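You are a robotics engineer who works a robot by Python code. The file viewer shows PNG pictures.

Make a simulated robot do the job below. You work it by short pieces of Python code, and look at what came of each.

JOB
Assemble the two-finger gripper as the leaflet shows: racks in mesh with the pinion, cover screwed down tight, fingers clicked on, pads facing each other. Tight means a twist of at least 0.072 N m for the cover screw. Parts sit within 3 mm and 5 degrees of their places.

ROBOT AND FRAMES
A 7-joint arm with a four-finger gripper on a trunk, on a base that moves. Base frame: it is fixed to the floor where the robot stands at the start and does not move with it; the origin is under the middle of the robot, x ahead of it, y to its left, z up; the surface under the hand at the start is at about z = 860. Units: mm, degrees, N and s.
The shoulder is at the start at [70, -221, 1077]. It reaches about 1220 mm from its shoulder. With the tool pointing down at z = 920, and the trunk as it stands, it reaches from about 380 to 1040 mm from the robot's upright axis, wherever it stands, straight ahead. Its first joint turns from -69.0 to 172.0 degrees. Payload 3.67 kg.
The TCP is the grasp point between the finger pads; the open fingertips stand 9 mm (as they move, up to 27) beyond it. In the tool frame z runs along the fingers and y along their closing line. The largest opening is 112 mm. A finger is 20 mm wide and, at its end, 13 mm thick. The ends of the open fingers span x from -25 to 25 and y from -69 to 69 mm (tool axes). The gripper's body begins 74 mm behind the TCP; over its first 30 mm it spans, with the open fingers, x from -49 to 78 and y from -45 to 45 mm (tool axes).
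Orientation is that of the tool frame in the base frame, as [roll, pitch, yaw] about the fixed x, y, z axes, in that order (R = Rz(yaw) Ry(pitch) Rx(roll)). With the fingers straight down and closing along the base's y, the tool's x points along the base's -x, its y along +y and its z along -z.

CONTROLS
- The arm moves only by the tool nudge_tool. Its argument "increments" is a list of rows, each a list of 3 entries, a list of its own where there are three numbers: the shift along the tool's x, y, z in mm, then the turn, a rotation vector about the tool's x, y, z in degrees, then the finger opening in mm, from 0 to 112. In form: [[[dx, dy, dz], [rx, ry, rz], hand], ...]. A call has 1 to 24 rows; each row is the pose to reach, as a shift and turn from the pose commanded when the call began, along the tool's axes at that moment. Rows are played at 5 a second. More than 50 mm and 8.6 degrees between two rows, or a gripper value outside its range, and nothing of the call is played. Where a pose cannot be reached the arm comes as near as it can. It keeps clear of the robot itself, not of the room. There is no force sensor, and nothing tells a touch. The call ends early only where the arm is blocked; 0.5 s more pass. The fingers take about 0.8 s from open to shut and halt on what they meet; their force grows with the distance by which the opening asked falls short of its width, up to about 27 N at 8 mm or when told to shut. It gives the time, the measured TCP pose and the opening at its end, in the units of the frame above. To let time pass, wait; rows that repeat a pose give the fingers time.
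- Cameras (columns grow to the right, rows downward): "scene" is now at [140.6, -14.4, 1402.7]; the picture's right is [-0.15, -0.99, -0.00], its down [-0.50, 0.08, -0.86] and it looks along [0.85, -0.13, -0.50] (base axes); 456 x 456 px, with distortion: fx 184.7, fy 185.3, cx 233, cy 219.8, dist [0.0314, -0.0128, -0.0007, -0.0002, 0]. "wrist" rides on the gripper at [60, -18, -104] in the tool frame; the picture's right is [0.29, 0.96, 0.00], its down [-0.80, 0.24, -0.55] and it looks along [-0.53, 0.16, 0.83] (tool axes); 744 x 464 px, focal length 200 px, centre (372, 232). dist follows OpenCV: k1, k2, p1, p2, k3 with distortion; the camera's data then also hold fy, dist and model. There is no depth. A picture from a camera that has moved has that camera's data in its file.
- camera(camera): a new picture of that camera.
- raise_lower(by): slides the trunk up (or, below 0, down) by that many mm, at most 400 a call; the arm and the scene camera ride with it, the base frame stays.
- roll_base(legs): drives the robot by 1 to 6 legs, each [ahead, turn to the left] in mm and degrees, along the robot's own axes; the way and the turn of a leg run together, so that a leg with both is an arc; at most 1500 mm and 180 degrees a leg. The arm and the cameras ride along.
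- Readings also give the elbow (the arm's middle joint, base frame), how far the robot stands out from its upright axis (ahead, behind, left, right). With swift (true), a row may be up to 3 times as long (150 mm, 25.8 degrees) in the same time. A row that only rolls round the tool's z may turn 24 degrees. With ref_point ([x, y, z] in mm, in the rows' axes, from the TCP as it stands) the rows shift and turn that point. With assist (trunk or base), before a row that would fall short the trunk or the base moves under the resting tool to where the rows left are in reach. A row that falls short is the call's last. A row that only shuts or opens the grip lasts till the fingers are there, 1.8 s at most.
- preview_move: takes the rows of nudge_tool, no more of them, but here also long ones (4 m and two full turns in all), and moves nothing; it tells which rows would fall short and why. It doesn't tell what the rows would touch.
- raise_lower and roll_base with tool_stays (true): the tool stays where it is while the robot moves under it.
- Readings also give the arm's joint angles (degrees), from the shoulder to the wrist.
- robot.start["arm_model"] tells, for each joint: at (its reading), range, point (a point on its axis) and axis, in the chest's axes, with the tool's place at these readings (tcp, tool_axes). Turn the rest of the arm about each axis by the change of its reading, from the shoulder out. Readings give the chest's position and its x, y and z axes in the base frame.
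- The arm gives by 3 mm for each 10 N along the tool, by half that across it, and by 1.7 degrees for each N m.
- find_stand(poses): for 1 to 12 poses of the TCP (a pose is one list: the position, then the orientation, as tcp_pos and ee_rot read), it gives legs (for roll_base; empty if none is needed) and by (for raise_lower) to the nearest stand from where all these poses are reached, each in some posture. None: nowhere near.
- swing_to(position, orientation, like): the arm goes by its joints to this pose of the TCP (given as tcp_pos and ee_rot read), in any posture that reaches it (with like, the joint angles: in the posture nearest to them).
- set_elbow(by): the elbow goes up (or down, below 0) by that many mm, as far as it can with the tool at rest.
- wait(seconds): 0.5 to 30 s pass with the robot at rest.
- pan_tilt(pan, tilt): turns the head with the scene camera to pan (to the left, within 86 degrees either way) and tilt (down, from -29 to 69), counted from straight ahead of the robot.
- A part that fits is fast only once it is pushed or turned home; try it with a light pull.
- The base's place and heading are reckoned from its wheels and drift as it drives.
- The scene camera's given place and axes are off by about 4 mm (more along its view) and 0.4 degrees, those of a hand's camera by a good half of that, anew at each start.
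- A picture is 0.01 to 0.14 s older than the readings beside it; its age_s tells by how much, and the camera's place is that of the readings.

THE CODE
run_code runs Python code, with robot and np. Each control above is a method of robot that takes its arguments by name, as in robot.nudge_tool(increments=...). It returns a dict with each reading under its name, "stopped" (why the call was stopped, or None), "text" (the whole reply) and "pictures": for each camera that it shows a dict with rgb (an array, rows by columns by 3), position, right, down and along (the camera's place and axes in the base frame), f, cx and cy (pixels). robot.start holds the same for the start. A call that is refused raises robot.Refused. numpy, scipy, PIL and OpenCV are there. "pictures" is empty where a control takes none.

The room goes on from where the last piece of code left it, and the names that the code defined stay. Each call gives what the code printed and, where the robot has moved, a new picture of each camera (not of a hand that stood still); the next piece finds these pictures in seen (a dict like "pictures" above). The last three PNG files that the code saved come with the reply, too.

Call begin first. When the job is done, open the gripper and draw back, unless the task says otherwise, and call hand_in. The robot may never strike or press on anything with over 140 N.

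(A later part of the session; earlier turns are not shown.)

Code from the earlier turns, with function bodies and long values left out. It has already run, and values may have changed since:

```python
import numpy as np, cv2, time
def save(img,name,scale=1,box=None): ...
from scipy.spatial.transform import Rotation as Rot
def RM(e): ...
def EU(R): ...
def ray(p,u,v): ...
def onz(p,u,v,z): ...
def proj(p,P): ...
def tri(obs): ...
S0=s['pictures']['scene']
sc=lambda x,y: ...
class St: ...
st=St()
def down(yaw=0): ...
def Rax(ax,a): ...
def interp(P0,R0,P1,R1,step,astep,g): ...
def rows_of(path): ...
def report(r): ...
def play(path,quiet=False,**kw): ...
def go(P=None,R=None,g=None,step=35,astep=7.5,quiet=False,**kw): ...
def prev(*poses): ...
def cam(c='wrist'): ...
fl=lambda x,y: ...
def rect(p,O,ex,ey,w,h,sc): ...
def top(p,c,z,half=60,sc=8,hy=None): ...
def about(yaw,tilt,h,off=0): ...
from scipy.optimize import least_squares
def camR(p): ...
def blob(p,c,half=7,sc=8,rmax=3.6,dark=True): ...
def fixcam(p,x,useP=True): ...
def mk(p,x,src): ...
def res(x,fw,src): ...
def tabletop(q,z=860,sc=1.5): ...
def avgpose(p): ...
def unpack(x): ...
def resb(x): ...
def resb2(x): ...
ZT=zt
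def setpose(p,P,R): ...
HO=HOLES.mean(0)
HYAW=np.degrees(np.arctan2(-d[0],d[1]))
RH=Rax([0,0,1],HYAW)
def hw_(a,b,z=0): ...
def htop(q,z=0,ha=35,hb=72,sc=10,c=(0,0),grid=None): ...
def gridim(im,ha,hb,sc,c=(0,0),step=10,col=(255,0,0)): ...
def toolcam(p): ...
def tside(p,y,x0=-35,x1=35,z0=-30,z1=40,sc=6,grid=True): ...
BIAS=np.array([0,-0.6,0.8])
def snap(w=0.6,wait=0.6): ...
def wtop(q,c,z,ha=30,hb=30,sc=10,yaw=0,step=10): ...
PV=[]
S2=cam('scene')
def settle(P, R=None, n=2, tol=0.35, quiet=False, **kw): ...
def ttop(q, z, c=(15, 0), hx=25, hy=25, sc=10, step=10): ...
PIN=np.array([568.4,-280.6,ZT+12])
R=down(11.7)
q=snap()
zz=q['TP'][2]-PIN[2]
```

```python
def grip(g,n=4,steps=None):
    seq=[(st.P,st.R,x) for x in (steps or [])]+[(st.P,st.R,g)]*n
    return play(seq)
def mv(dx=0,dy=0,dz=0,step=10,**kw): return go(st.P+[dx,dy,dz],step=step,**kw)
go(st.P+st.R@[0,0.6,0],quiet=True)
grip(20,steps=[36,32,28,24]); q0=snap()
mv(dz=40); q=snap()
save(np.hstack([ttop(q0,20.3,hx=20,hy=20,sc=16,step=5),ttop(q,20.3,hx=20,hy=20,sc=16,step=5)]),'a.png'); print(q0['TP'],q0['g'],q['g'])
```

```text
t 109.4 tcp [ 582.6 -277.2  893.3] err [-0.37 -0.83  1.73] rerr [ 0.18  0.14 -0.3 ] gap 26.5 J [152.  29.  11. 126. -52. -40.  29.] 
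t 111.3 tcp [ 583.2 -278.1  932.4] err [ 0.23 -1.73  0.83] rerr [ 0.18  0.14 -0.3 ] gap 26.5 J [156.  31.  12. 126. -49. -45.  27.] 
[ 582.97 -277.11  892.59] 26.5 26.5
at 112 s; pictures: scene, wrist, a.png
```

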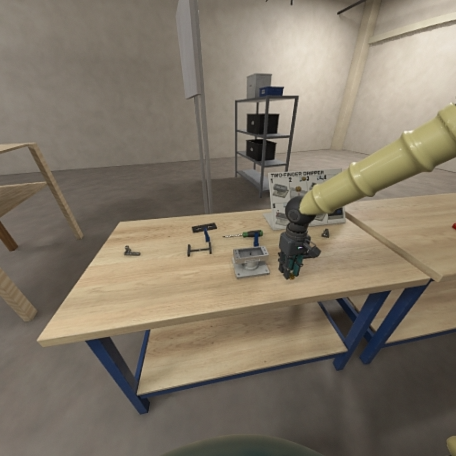

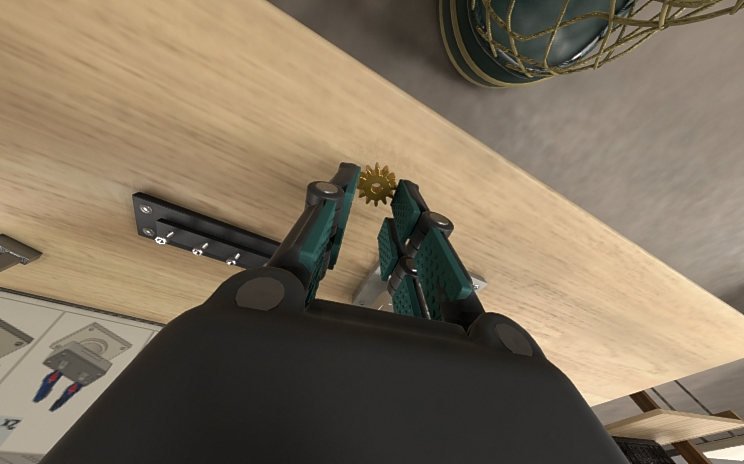

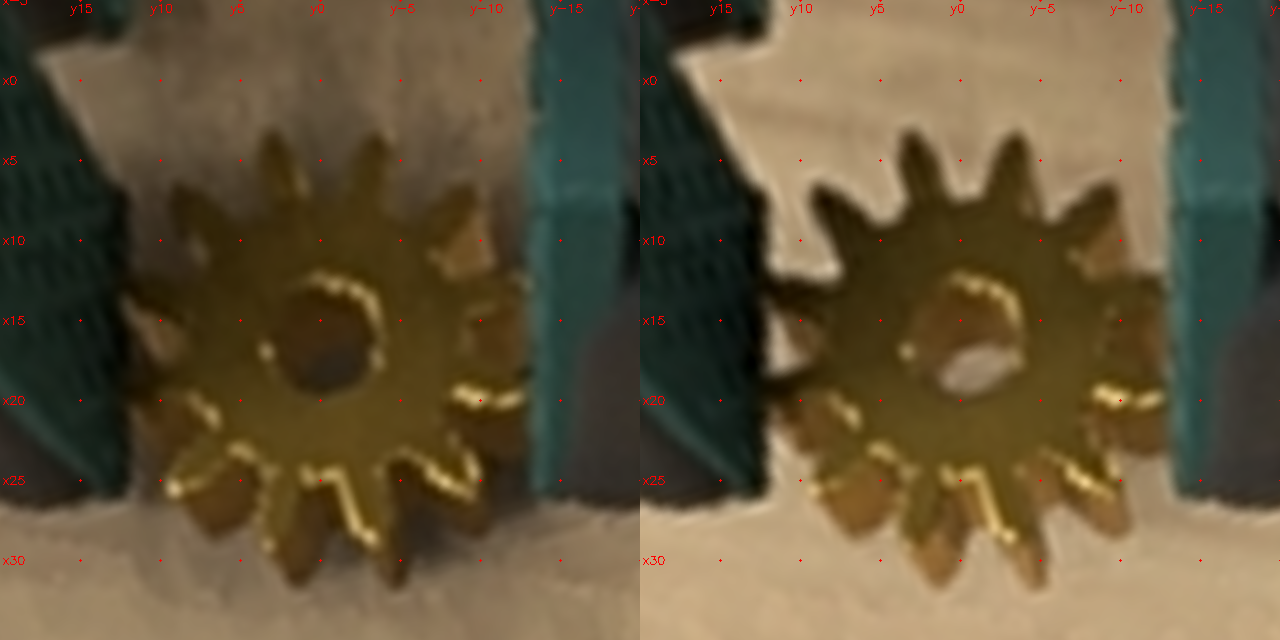

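```python
HH=np.array([hw_(18,55.95),hw_(18,-55.95),hw_(-18,55.95),hw_(-18,-55.95)])
def blob2(q,c,r0=2.6,half=6,sc=8):
    c=np.array(c,float); im=top(q,c,c[2],half,sc).astype(float).mean(2)
    yy,xx=np.mgrid[:im.shape[0],:im.shape[1]]; i=j=half*sc-.5
    for _ in range(6):
        r=np.hypot(yy-i,xx-j)/sc
        lo=np.percentile(im[r<r0*.55],70); ring=im[(r>r0+1)&(r<r0+2)]; hi=np.median(ring)
        w=np.clip(((hi-im)/max(hi-lo,1)-0.3)/0.4,0,1)*(r<r0+1)
        if w.sum()<1: return c,0,0,9
        i=(w*yy).sum()/w.sum(); j=(w*xx).sum()/w.sum()
    return np.array([c[0]+half-(i+.5)/sc,c[1]+half-(j+.5)/sc,c[2]]),2*np.sqrt(w.sum()/np.pi)/sc,hi-lo,ring.std()/max(hi-lo,1)
def posefit(q,obs,sig=0.15,quiet=False):
    def f(x):
        qq=setpose(q,q['TP']+x[:3],Rot.from_rotvec(np.radians(x[3:])).as_matrix()@q['TR'])
        return np.r_[np.concatenate([(proj(qq,X)[0]-uv)/sig for X,uv in obs]),x[:3]/0.4,x[3:]/0.05]
    so=least_squares(f,np.zeros(6)); x=so.x
    if not quiet: print('  fit',x,'res',np.abs(so.fun[:-6]).max()*sig,'n',len(obs))
    return setpose(q,q['TP']+x[:3],Rot.from_rotvec(np.radians(x[3:])).as_matrix()@q['TR'])
def hfix(q,quiet=False):
    obs=[]
    for j in range(4):
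        X,d,con,sd=blob2(q,HH[j])
        ok=4.5<d<5.6 and con>25 and sd<0.3 and np.linalg.norm(X-HH[j])<2
        if ok: obs.append((HH[j],proj(q,X)[0]))
    if not obs: print('no holes'); return q
    return posefit(q,obs,quiet=quiet)
def inH(q,pt): return RH.T@(q['TP']+q['TR']@np.array(pt,float)-HO)
PT=np.array([16.15,-0.2,20.3]); R=down(HYAW+15)
go([583,-278,1000],quiet=True); go(hw_(0,0,45)-R@PT,R,quiet=True)
go(hw_(0,0,20)-R@PT-BIAS,R,step=10,quiet=True)
q=hfix(snap()); print(inH(q,PT),inH(q,PT+[0,0,12]))
save(gridim(htop(q,0,45,72),45,72,10),'a.png')
```

```text
fit [ 0.35 -0.28  0.08  0.   -0.   -0.02] res 0.09040230503975977 n 3
[ 0.59 -0.86 21.17] [ 0.58 -0.84  9.17]
at 116 s; pictures: scene, wrist, a.png
```

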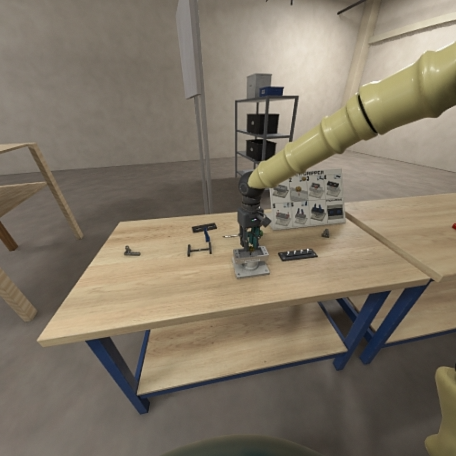

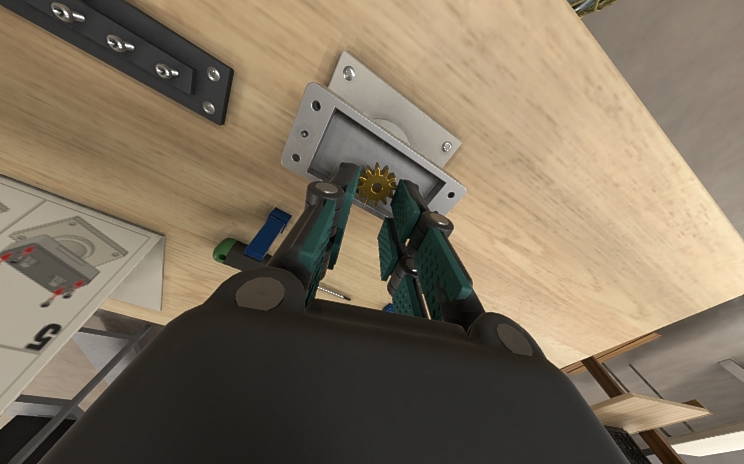

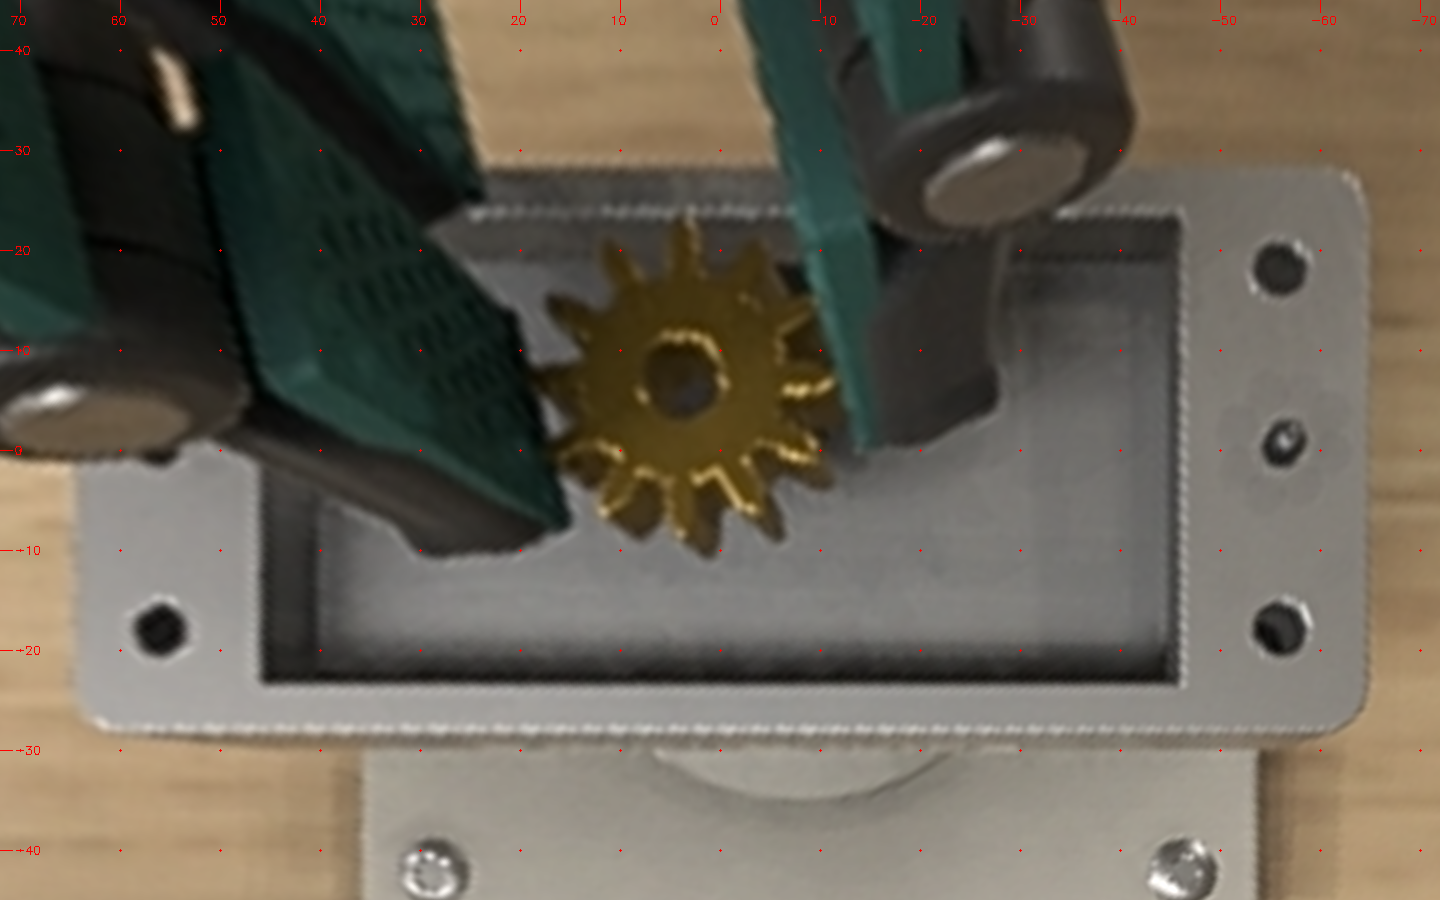

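```python
def servoH(pt,tgt,n=4,tol=0.15,ztol=0.4,fix=None,step=5):
    fix=fix or hfix
    q=fix(snap(),quiet=True)
    for i in range(n):
        e=np.array(tgt,float)-inH(q,pt)
        if np.abs(e[:2]).max()<tol and abs(e[2])<ztol: break
        go(st.P+RH@e,step=step,quiet=True); q=fix(snap(),quiet=True)
        print('  ->',inH(q,pt))
    return q
PB=PT+[0,0,12]
q=servoH(PB,[0,0,1.0])
mv(dz=-3,step=1); q=hfix(snap()); print(inH(q,PB),q['g'])
save(ttop(q,20.3,hx=20,hy=20,sc=16,step=5),'a.png')
```

```text
-> [-0.7  -0.03  0.67]
  -> [0.54 0.49 1.23]
  -> [-0.6   0.26  0.73]
  -> [-0.42 -0.06  0.3 ]
t 122.0 tcp [ 693.6 -157.1  965.9] err [-0.82 -1.08  0.58] rerr [ 0.1   0.03 -0.12] gap 26.5 J [146.  21.  26. 110. -40. -52.  24.] 
  fit [-0.03 -0.1   0.28  0.    0.01 -0.  ] res 0.10859438587851857 n 3
[-0.12  0.15 -2.73] 26.5
at 123 s; pictures: scene, wrist, a.png
```

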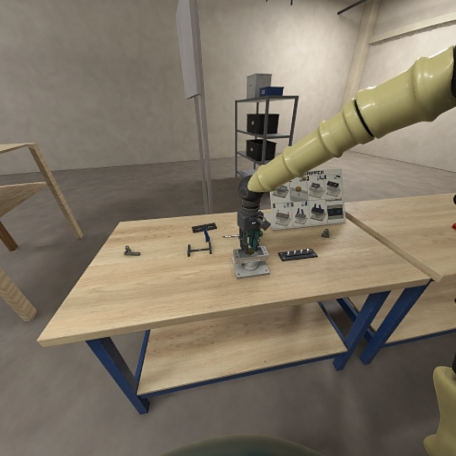

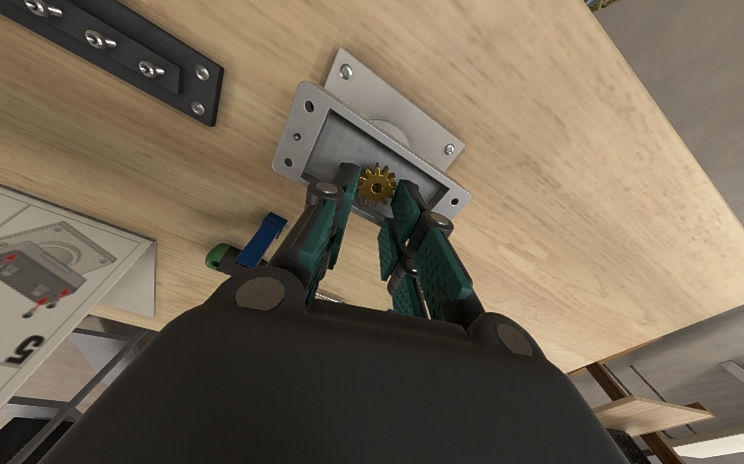

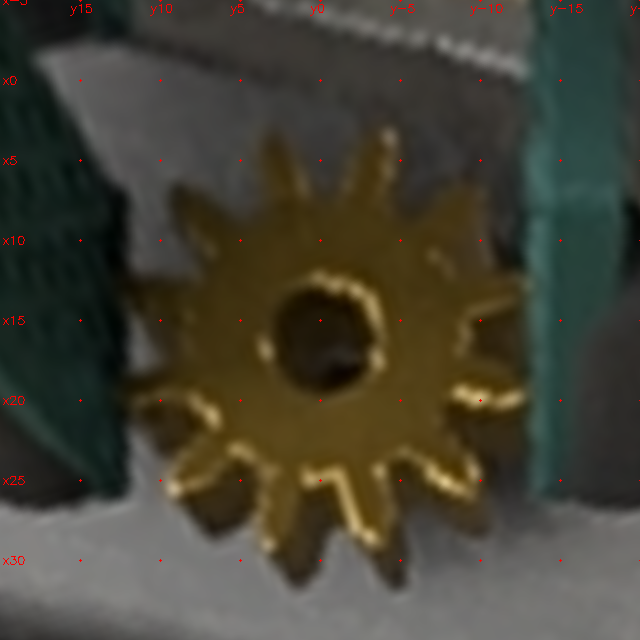

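```python
mv(dz=-2,step=1); q=hfix(snap()); print(inH(q,PB),q['g'])
grip(36,steps=[24,27,30,33]); mv(dz=25)
go(hw_(40,0,50),down(HYAW),g=80,quiet=True)
q=hfix(snap()); q1=q
go(hw_(0,0,50),down(HYAW),quiet=True); q2=hfix(snap())
save(np.vstack([gridim(htop(q,0),35,72,10) for q in (q1,q2)]),'a.png'); print([RH.T@(q['position']-HO) for q in (q1,q2)])
```

```text
t 123.3 tcp [ 694.8 -156.5  963.6] err [ 0.38 -0.48  0.28] rerr [ 0.19  0.05 -0.22] gap 26.5 J [145.  21.  26. 110. -40. -52.  24.] 
  fit [-0.21 -0.41  0.39 -0.    0.01  0.02] res 0.12140504463792468 n 3
[ 0.11 -0.33 -4.73] 26.5
t 125.9 tcp [ 695.1 -156.2  963.1] err [ 0.68 -0.18 -0.22] rerr [-0.27  0.23 -0.32] gap 36.0 J [145.  20.  26. 109. -40. -52.  24.] 
t 127.1 tcp [ 694.5 -159.   988.9] err [ 0.08 -2.98  0.58] rerr [-0.27  0.23 -0.32] gap 36.0 J [147.  21.  26. 109. -39. -54.  23.] 
  fit [-0.25 -0.06  0.83  0.    0.01 -0.  ] res 0.09475158009419715 n 4
  fit [-0.16  0.38  0.1   0.01  0.    0.  ] res 0.05285597349978844 n 1
[array([-21.22, -17.84, 155.22]), array([-60.79, -16.55, 155.07])]
at 130 s; pictures: scene, wrist, a.png
```

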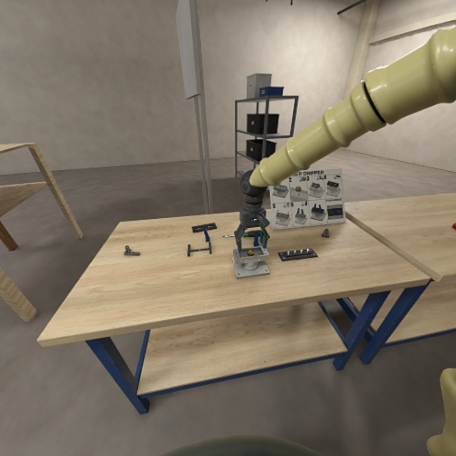

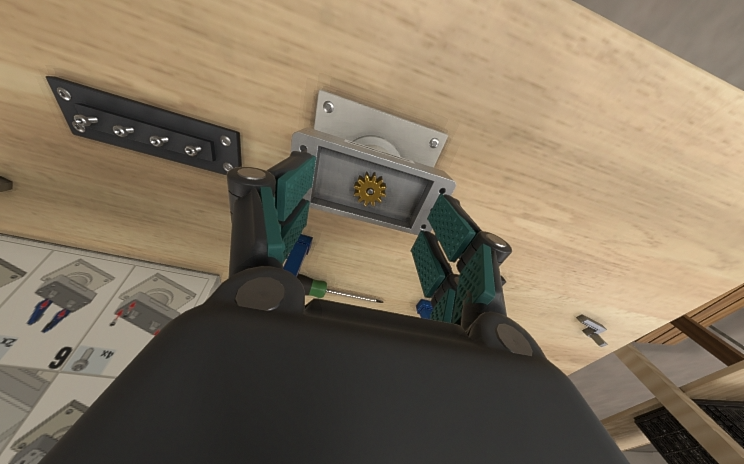

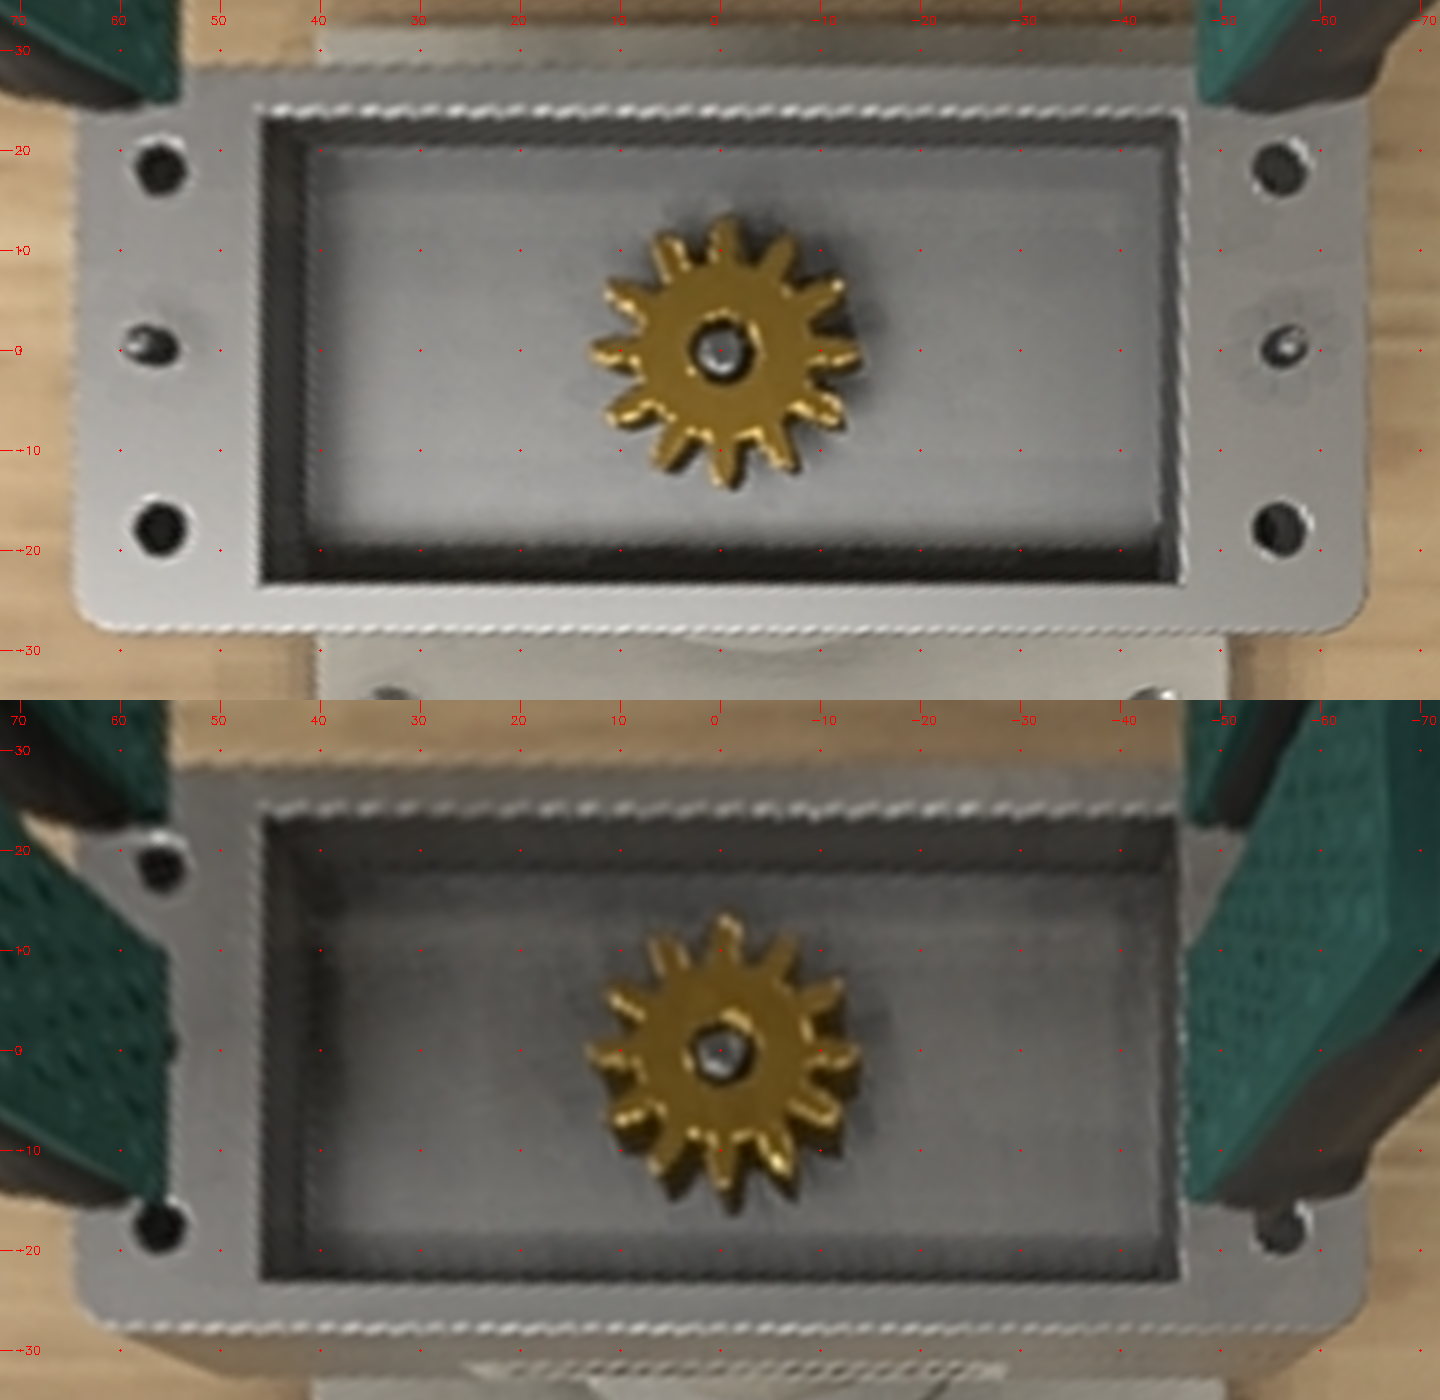

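```python
POST=np.array([826.8,-572.5,ZT+32]); R=down(152)
go(hw_(0,0,80),down(40),g=34,quiet=True); go([740,-400,1020],down(100))
prev(([800,-560,1000],down(152)),(POST-R@[15,0,12.5],R))
```

```text
t 133.6 tcp [ 740.4 -401.5 1019.2] err [ 0.4 -1.5 -0.8] rerr [ 0.05  0.31 -0.1 ] gap 34.1 J [143.  48.  33.  98. -59. -75. -72.] 
every row is in reach
at 134 s; pictures: scene, wrist
```

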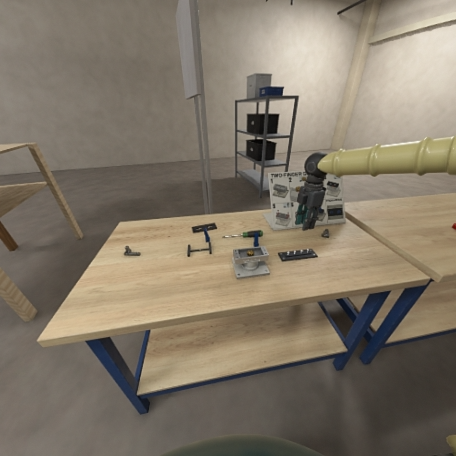

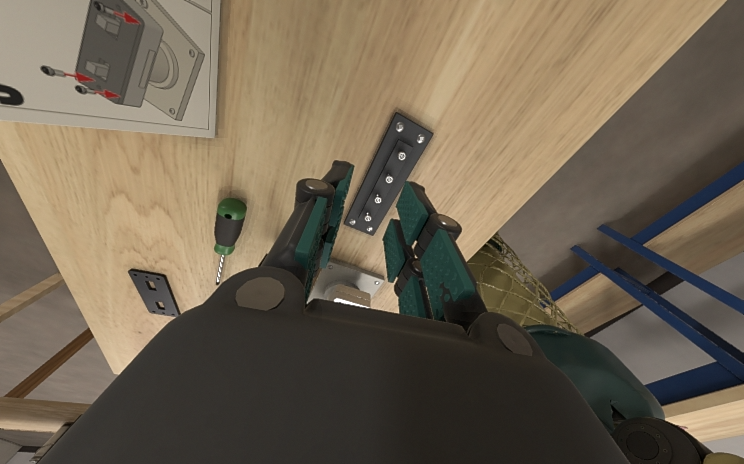

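```python
go([800,-560,1000],R,quiet=True); go(POST-R@[15,0,45]-BIAS,R,step=20); q=snap()
zz=q['TP'][2]-POST[2]; print(q['TP'],zz)
save(np.hstack([ttop(q,zz,c=(40,5),hx=50,hy=30,sc=10,step=5),ttop(q,zz+20,c=(40,5),hx=50,hy=30,sc=10,step=5)]),'a.png')
```

```text
t 137.5 tcp [ 814.3 -565.6  936.9] err [ 0.74 -0.74  0.33] rerr [ 0.13 -0.18  0.  ] gap 34.1 J [ 128.   54.   38.   78.  -64.  -76. -140.] 
[ 813.96 -565.77  936.9 ] 44.52947380945682
at 138 s; pictures: scene, wrist, a.png
```

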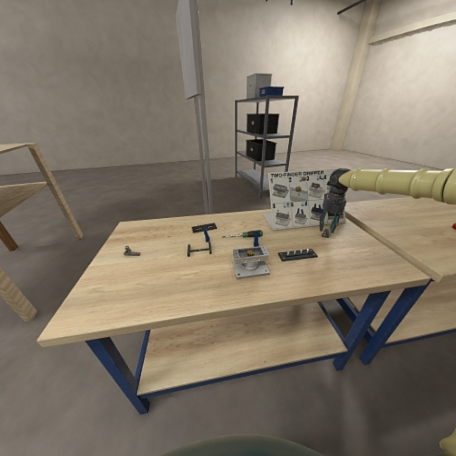

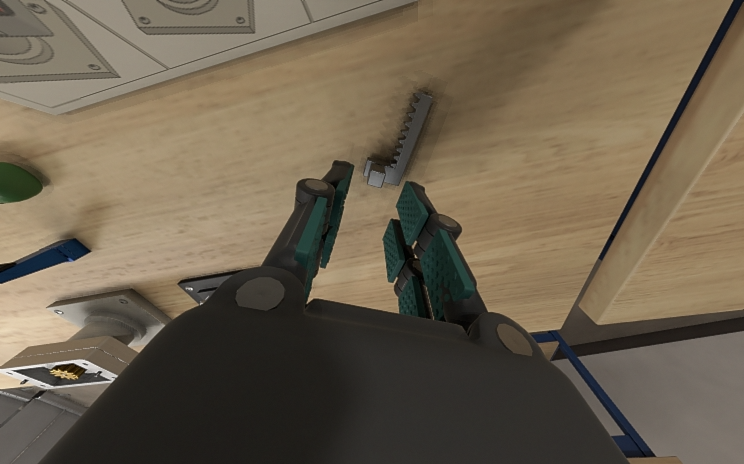

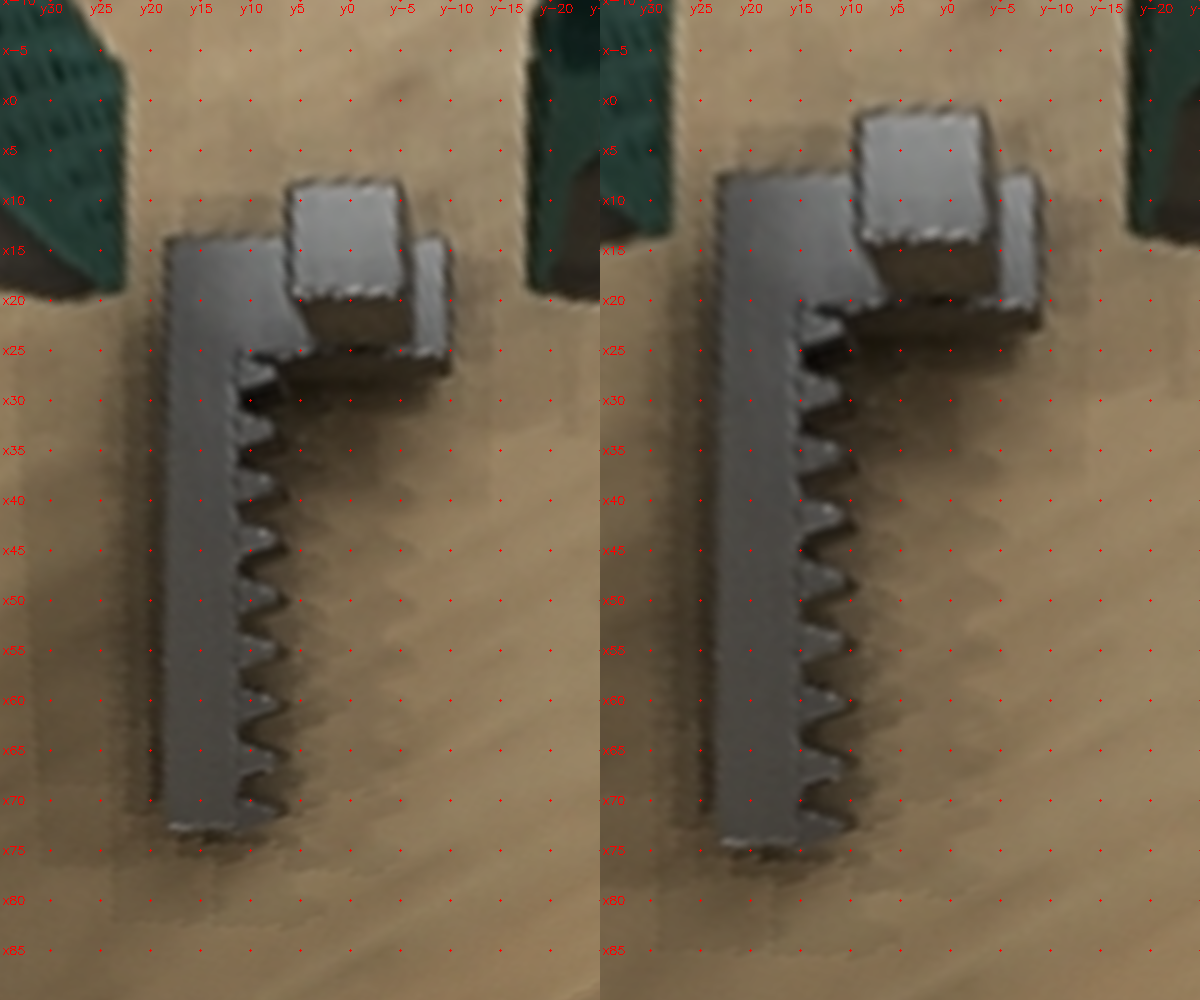

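```python
go(st.P+st.R@[-1.2,0.4,zz-12.5],step=8,g=28); q0=snap()
grip(3,steps=[24,20,16,13,10,7]); q1=snap()
mv(dz=30); q=snap(); print(q0['TP'][2]-POST[2],q1['TP'][2]-POST[2],q['g'])
z1=q1['TP'][2]-POST[2]
save(np.hstack([ttop(x,z1+20,c=(40,5),hx=45,hy=25,sc=10,step=5) for x in (q0,q1,q)]),'a.png')
```

```text
t 139.7 tcp [ 812.5 -566.9  906.2] err [ 0.19 -2.25  1.66] rerr [ 0.26 -0.14 -0.1 ] gap 27.9 J [ 126.   54.   37.   79.  -65.  -74. -140.] 
t 143.1 tcp [ 812.9 -566.7  906.1] err [ 0.59 -2.05  1.56] rerr [ 0.05  0.09 -0.2 ] gap 11.9 J [ 126.   54.   38.   79.  -65.  -74. -140.] 
t 145.3 tcp [ 811.3 -568.5  935.2] err [-1.01 -3.85  0.66] rerr [ 0.18  0.13 -0.1 ] gap 11.9 J [ 128.   54.   38.   78.  -64.  -77. -140.] 
13.304566476540458 13.079190219272505 11.9
at 146 s; pictures: scene, wrist, a.png
```

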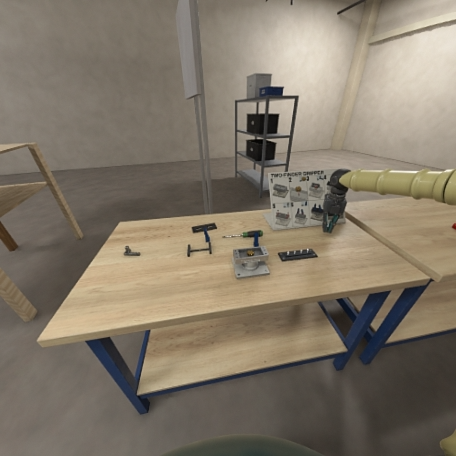

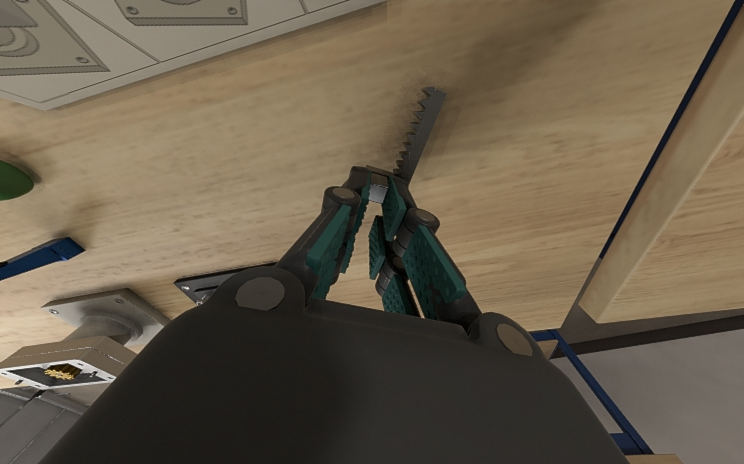

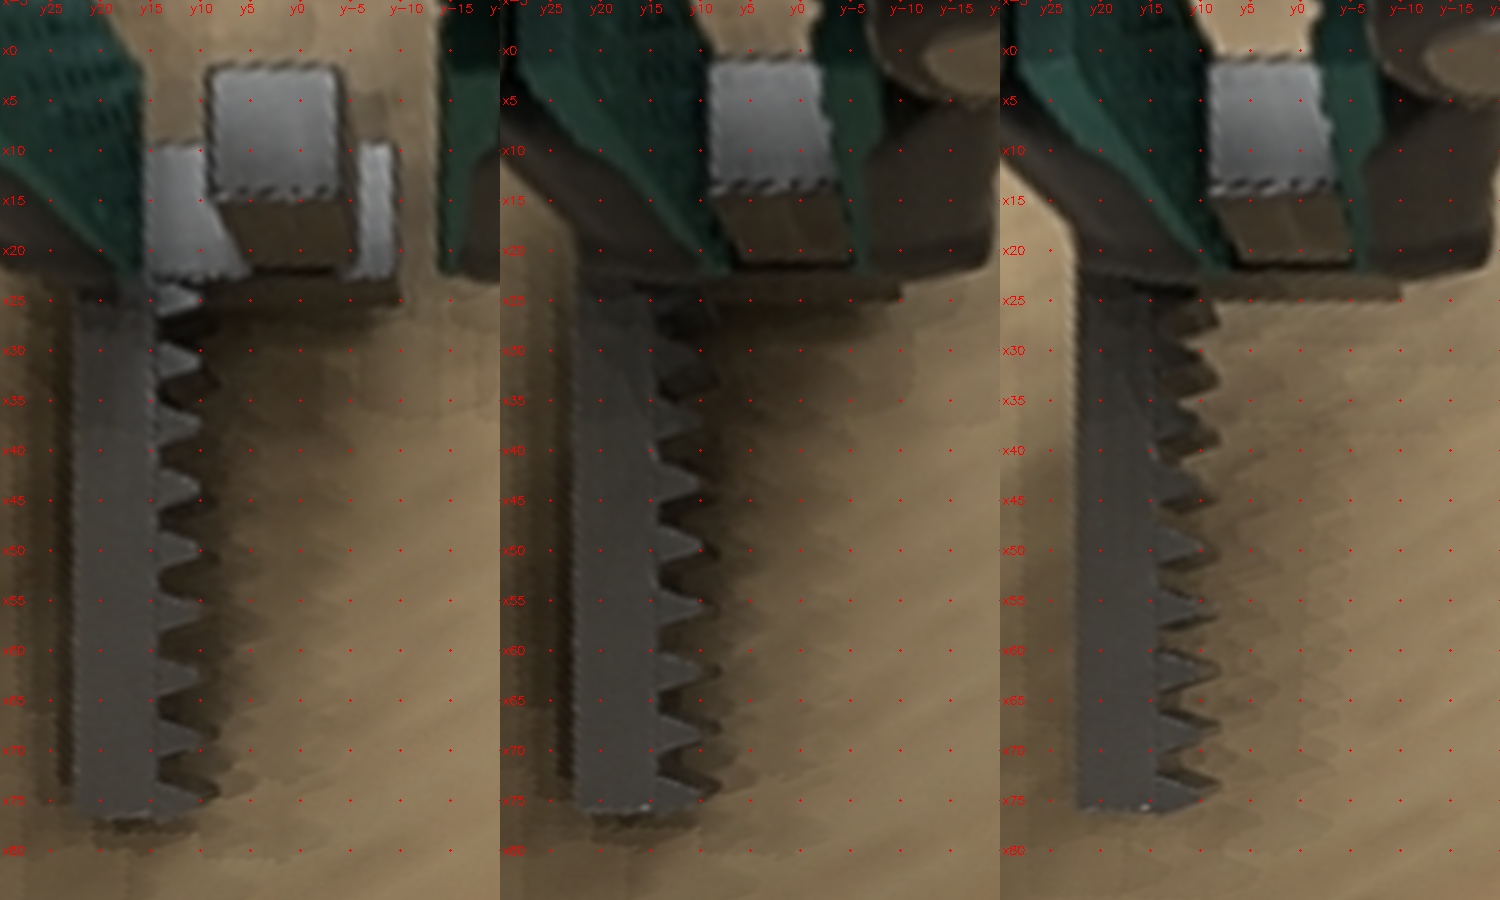

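```python
RP=np.array([46.45,-0.25,45.1]); R=down(HYAW+90)
go([800,-540,1030],step=25,quiet=True); go(hw_(0,0,45)-R@RP,R,step=25,quiet=True)
go(hw_(0,0,8)-R@RP-BIAS,R,step=10)
q=hfix(snap()); print(inH(q,RP))
save(gridim(htop(q,0,40,72),40,72,10),'a.png')
```

```text
t 154.4 tcp [ 678.2 -115.4  990.1] err [ 0.41 -1.1   1.13] rerr [0.2  0.   0.08] gap 11.9 J [141.  27.  40. 110. -51. -61. -39.] 
  fit [-0.62 -0.06  0.06 -0.    0.01 -0.01] res 0.06708901067318607 n 2
[-0.64 -0.24  8.12]
at 155 s; pictures: scene, wrist, a.png
```

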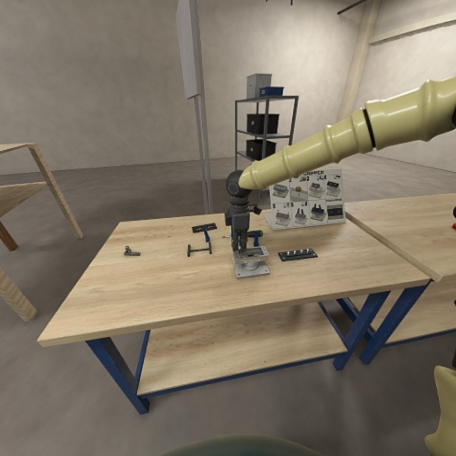

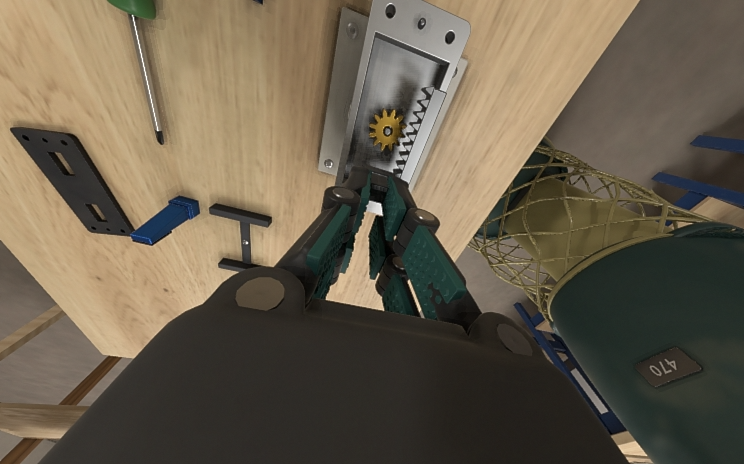

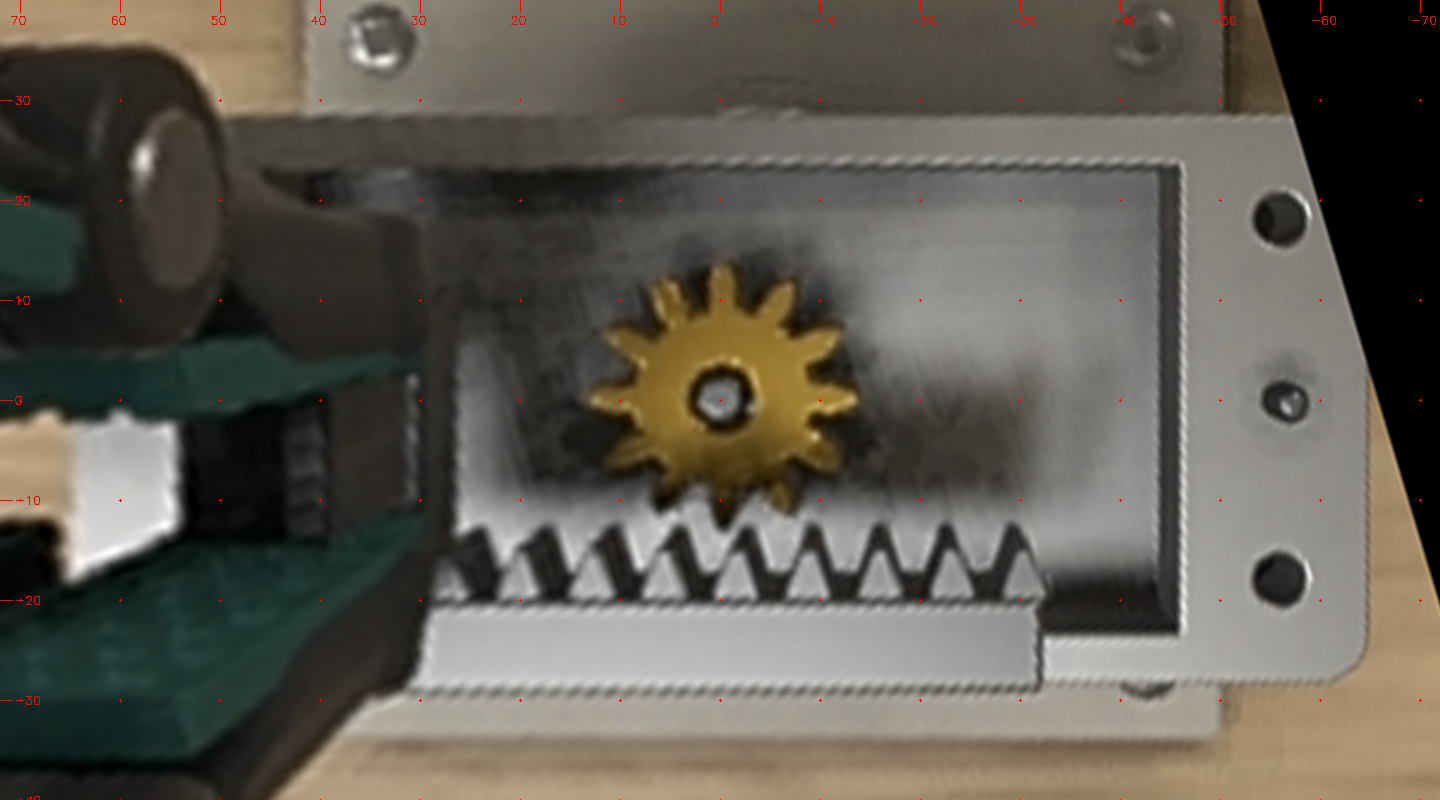

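```python
def servoH(pt,tgt,n=5,tol=0.2,ztol=0.5,fix=None,step=5,gain=0.6):
    fix=fix or hfix
    q=fix(snap(),quiet=True)
    for i in range(n):
        e=np.array(tgt,float)-inH(q,pt)
        if np.abs(e[:2]).max()<tol and abs(e[2])<ztol: break
        k=np.where(np.abs(e)>1.5,1,gain)
        go(st.P+RH@(e*k),step=step,quiet=True); q=fix(snap(),quiet=True)
        print('  ->',inH(q,pt))
    return q
q=servoH(RP,[0,-0.2,1.5])
zb=inH(q,RP)[2]
save(np.vstack([gridim(htop(q,z,18,42,16,c=(-10,0)),18,42,16,c=(-10,0),step=5) for z in (0.5,zb+12)]),'a.png')
```

```text
-> [ 0.35 -0.49  1.43]
  -> [ 0.33 -0.5   1.48]
  -> [ 0.33 -0.49  1.49]
  -> [-0.19  0.29  1.74]
  -> [ 0.01 -0.14  1.94]
at 161 s; pictures: scene, wrist, a.png
```

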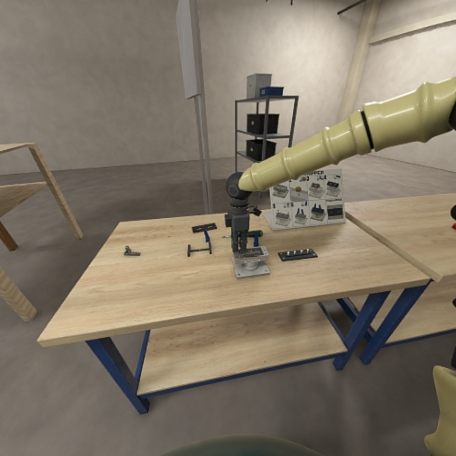

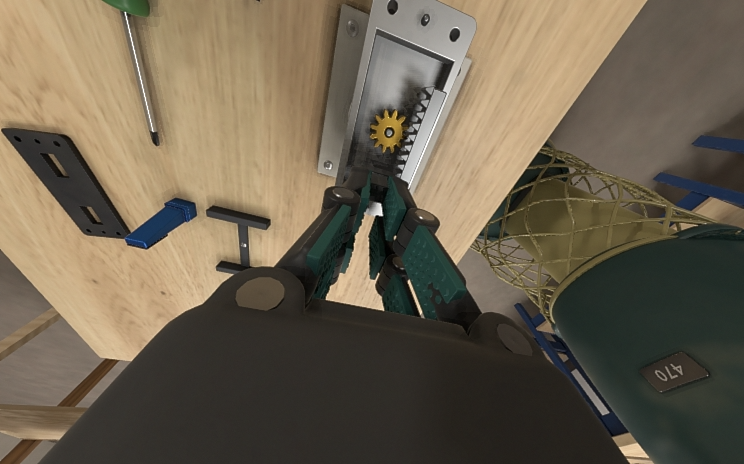

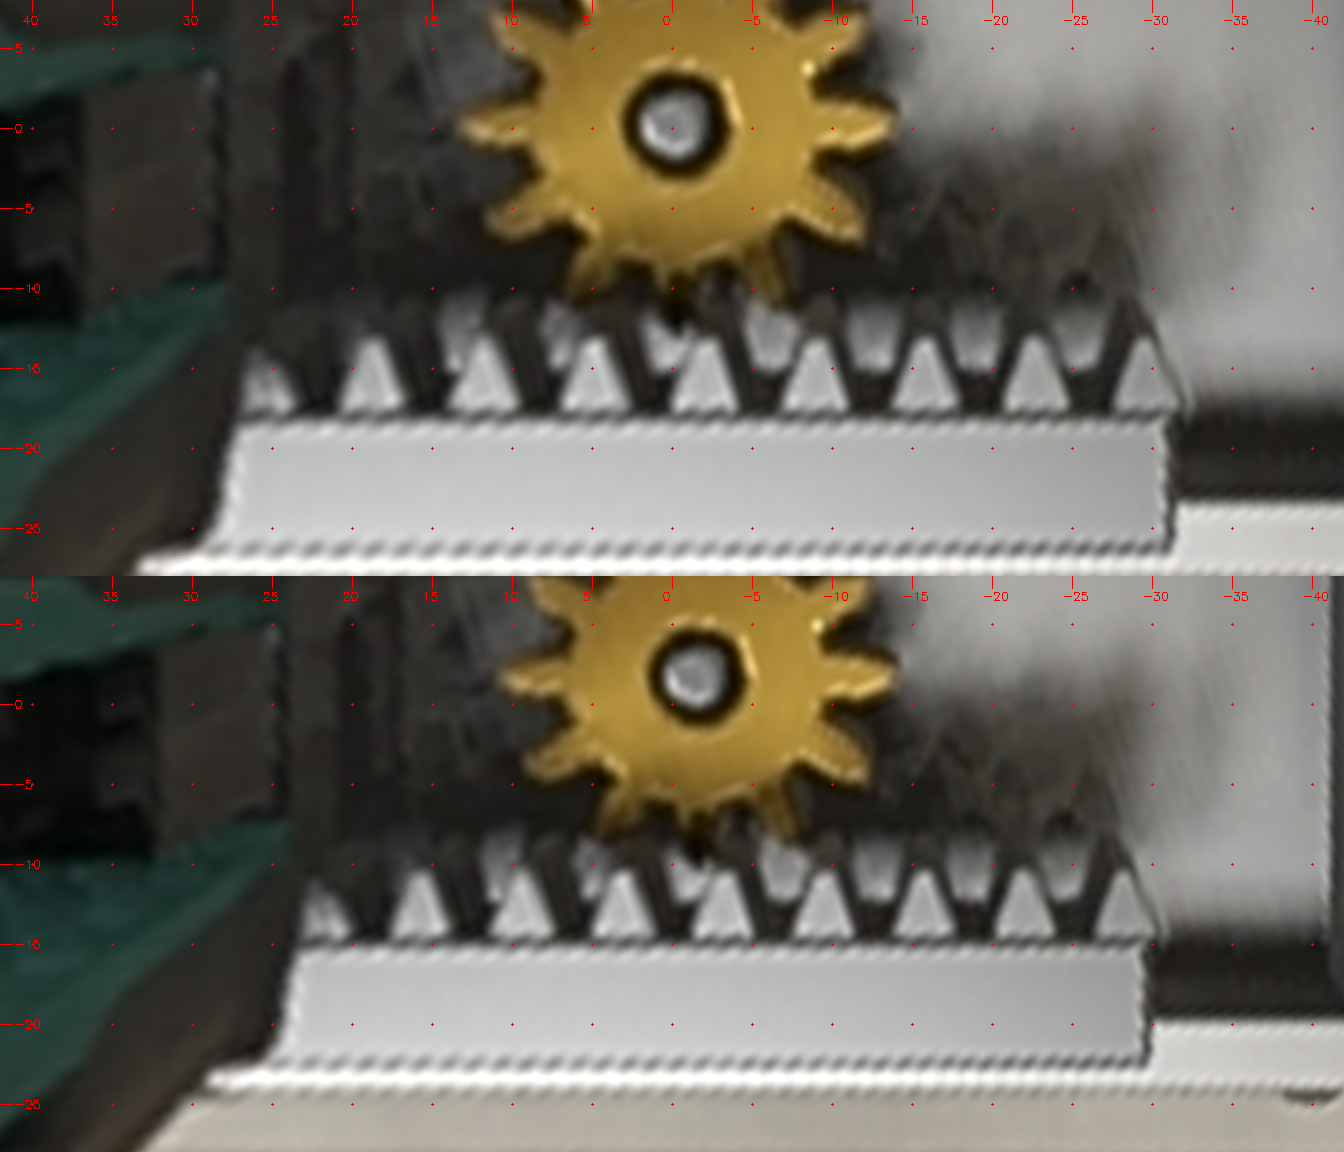

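```python
qs=[q]
for dz in (-4,-4):
    mv(dz=dz,step=1); q=hfix(snap()); print(inH(q,RP),q['g']); qs.append(q)
save(np.hstack([ttop(x,33.1,c=(45,5),hx=38,hy=22,sc=11,step=5) for x in qs]),'a.png')
```

```text
t 162.0 tcp [ 677.4 -114.2  979.4] err [-0.27 -0.15  1.14] rerr [0.1  0.   0.08] gap 11.9 J [140.  27.  39. 111. -51. -60. -38.] 
  fit [-0.15 -0.16  0.08 -0.    0.   -0.  ] res 0.014292680218602527 n 1
[ 0.03  0.09 -1.76] 11.9
t 163.7 tcp [ 678.1 -115.2  975. ] err [ 0.43 -1.15  0.74] rerr [0.2  0.   0.08] gap 11.9 J [140.  27.  39. 111. -51. -59. -38.] 
  fit [ 0.41 -0.76  0.12 -0.01 -0.    0.01] res 0.04649812049990487 n 1
[ 0.45 -0.61 -6.53] 11.9
at 164 s; pictures: scene, wrist, a.png
```

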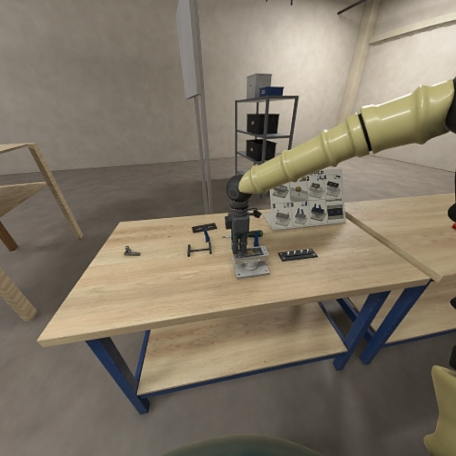

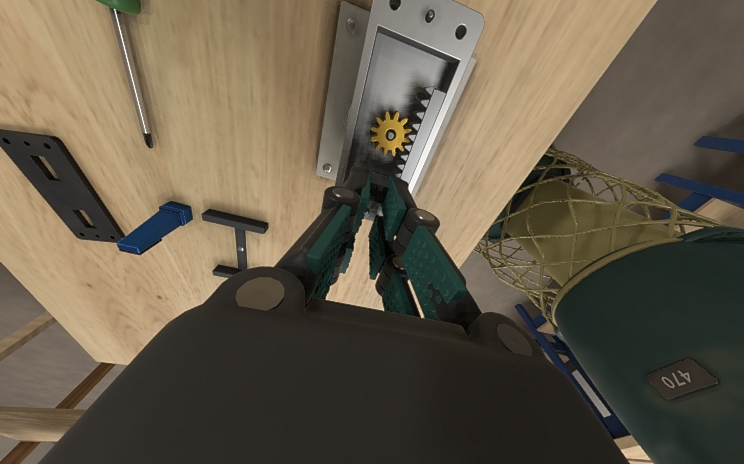

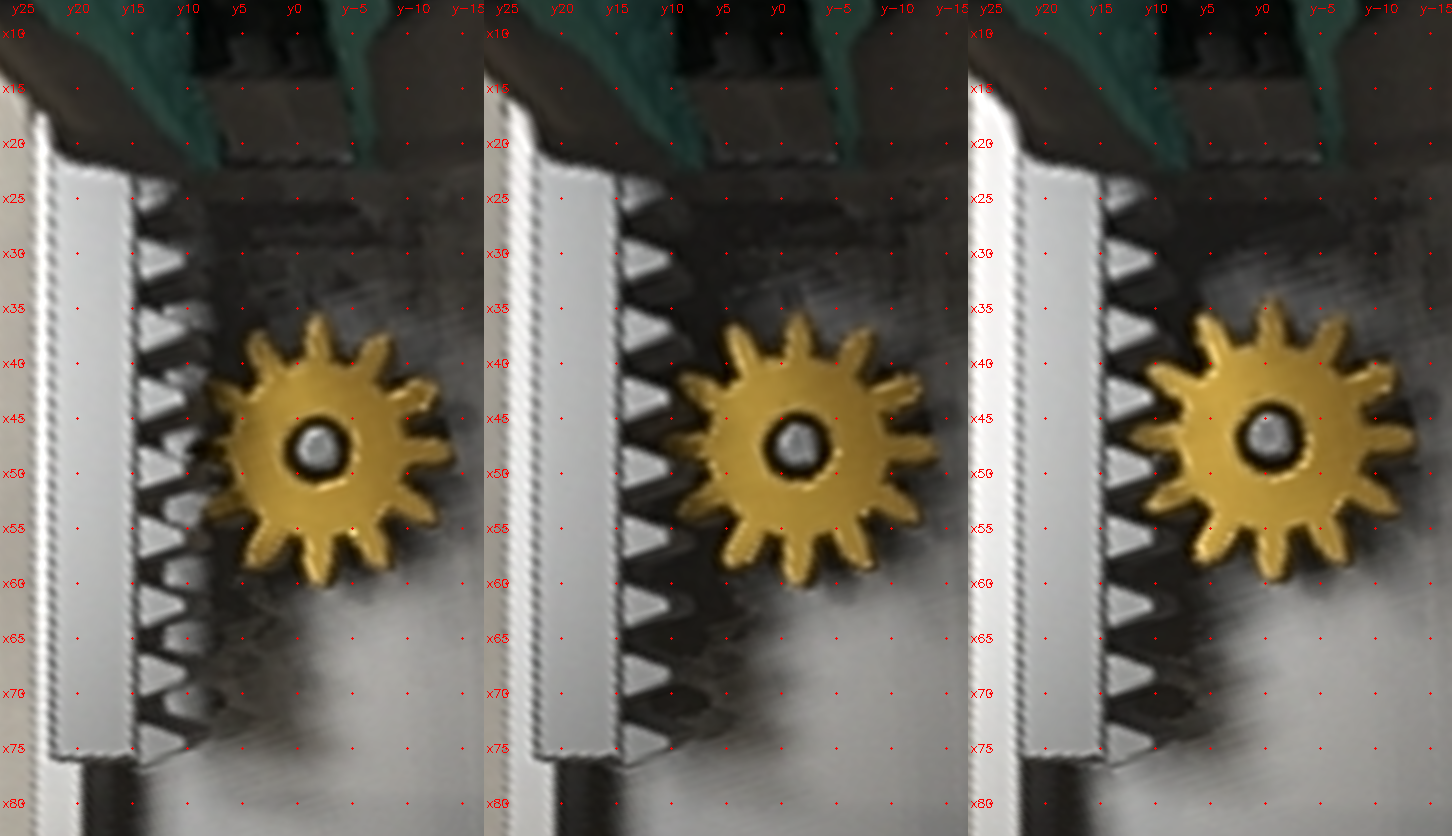

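```python
mv(dz=-5.3,step=1); q=hfix(snap()); print(inH(q,RP),q['g'])
grip(26,steps=[8,11,14,18,22]); mv(dz=30)
go(hw_(0,35,70),g=60,quiet=True)
q=hfix(snap()); save(gridim(htop(q,0),35,72,10),'a.png'); print(RH.T@(q['position']-HO))
```

```text
t 165.7 tcp [ 678.8 -116.2  969.1] err [ 1.13 -2.15  0.14] rerr [0.1  0.   0.08] gap 11.9 J [140.  27.  38. 111. -52. -59. -38.] 
  fit [ 0.39 -0.89  0.16 -0.01 -0.    0.01] res 0.04915672410251659 n 1
[  0.54  -1.2  -12.29] 11.9
t 168.7 tcp [ 678.4 -116.4  969.2] err [ 0.73 -2.35  0.24] rerr [ 0.1   0.1  -0.02] gap 25.9 J [140.  27.  38. 111. -52. -59. -38.] 
t 169.8 tcp [ 676.9 -116.  1001.7] err [-0.77 -1.95  2.74] rerr [ 0.1   0.1  -0.12] gap 25.9 J [142.  27.  40. 110. -50. -62. -39.] 
  fit [ 0.17 -0.42  0.74 -0.01 -0.    0.05] res 0.13238737984755744 n 4
[ 17.11 -28.26 175.87]
at 171 s; pictures: scene, wrist, a.png
```

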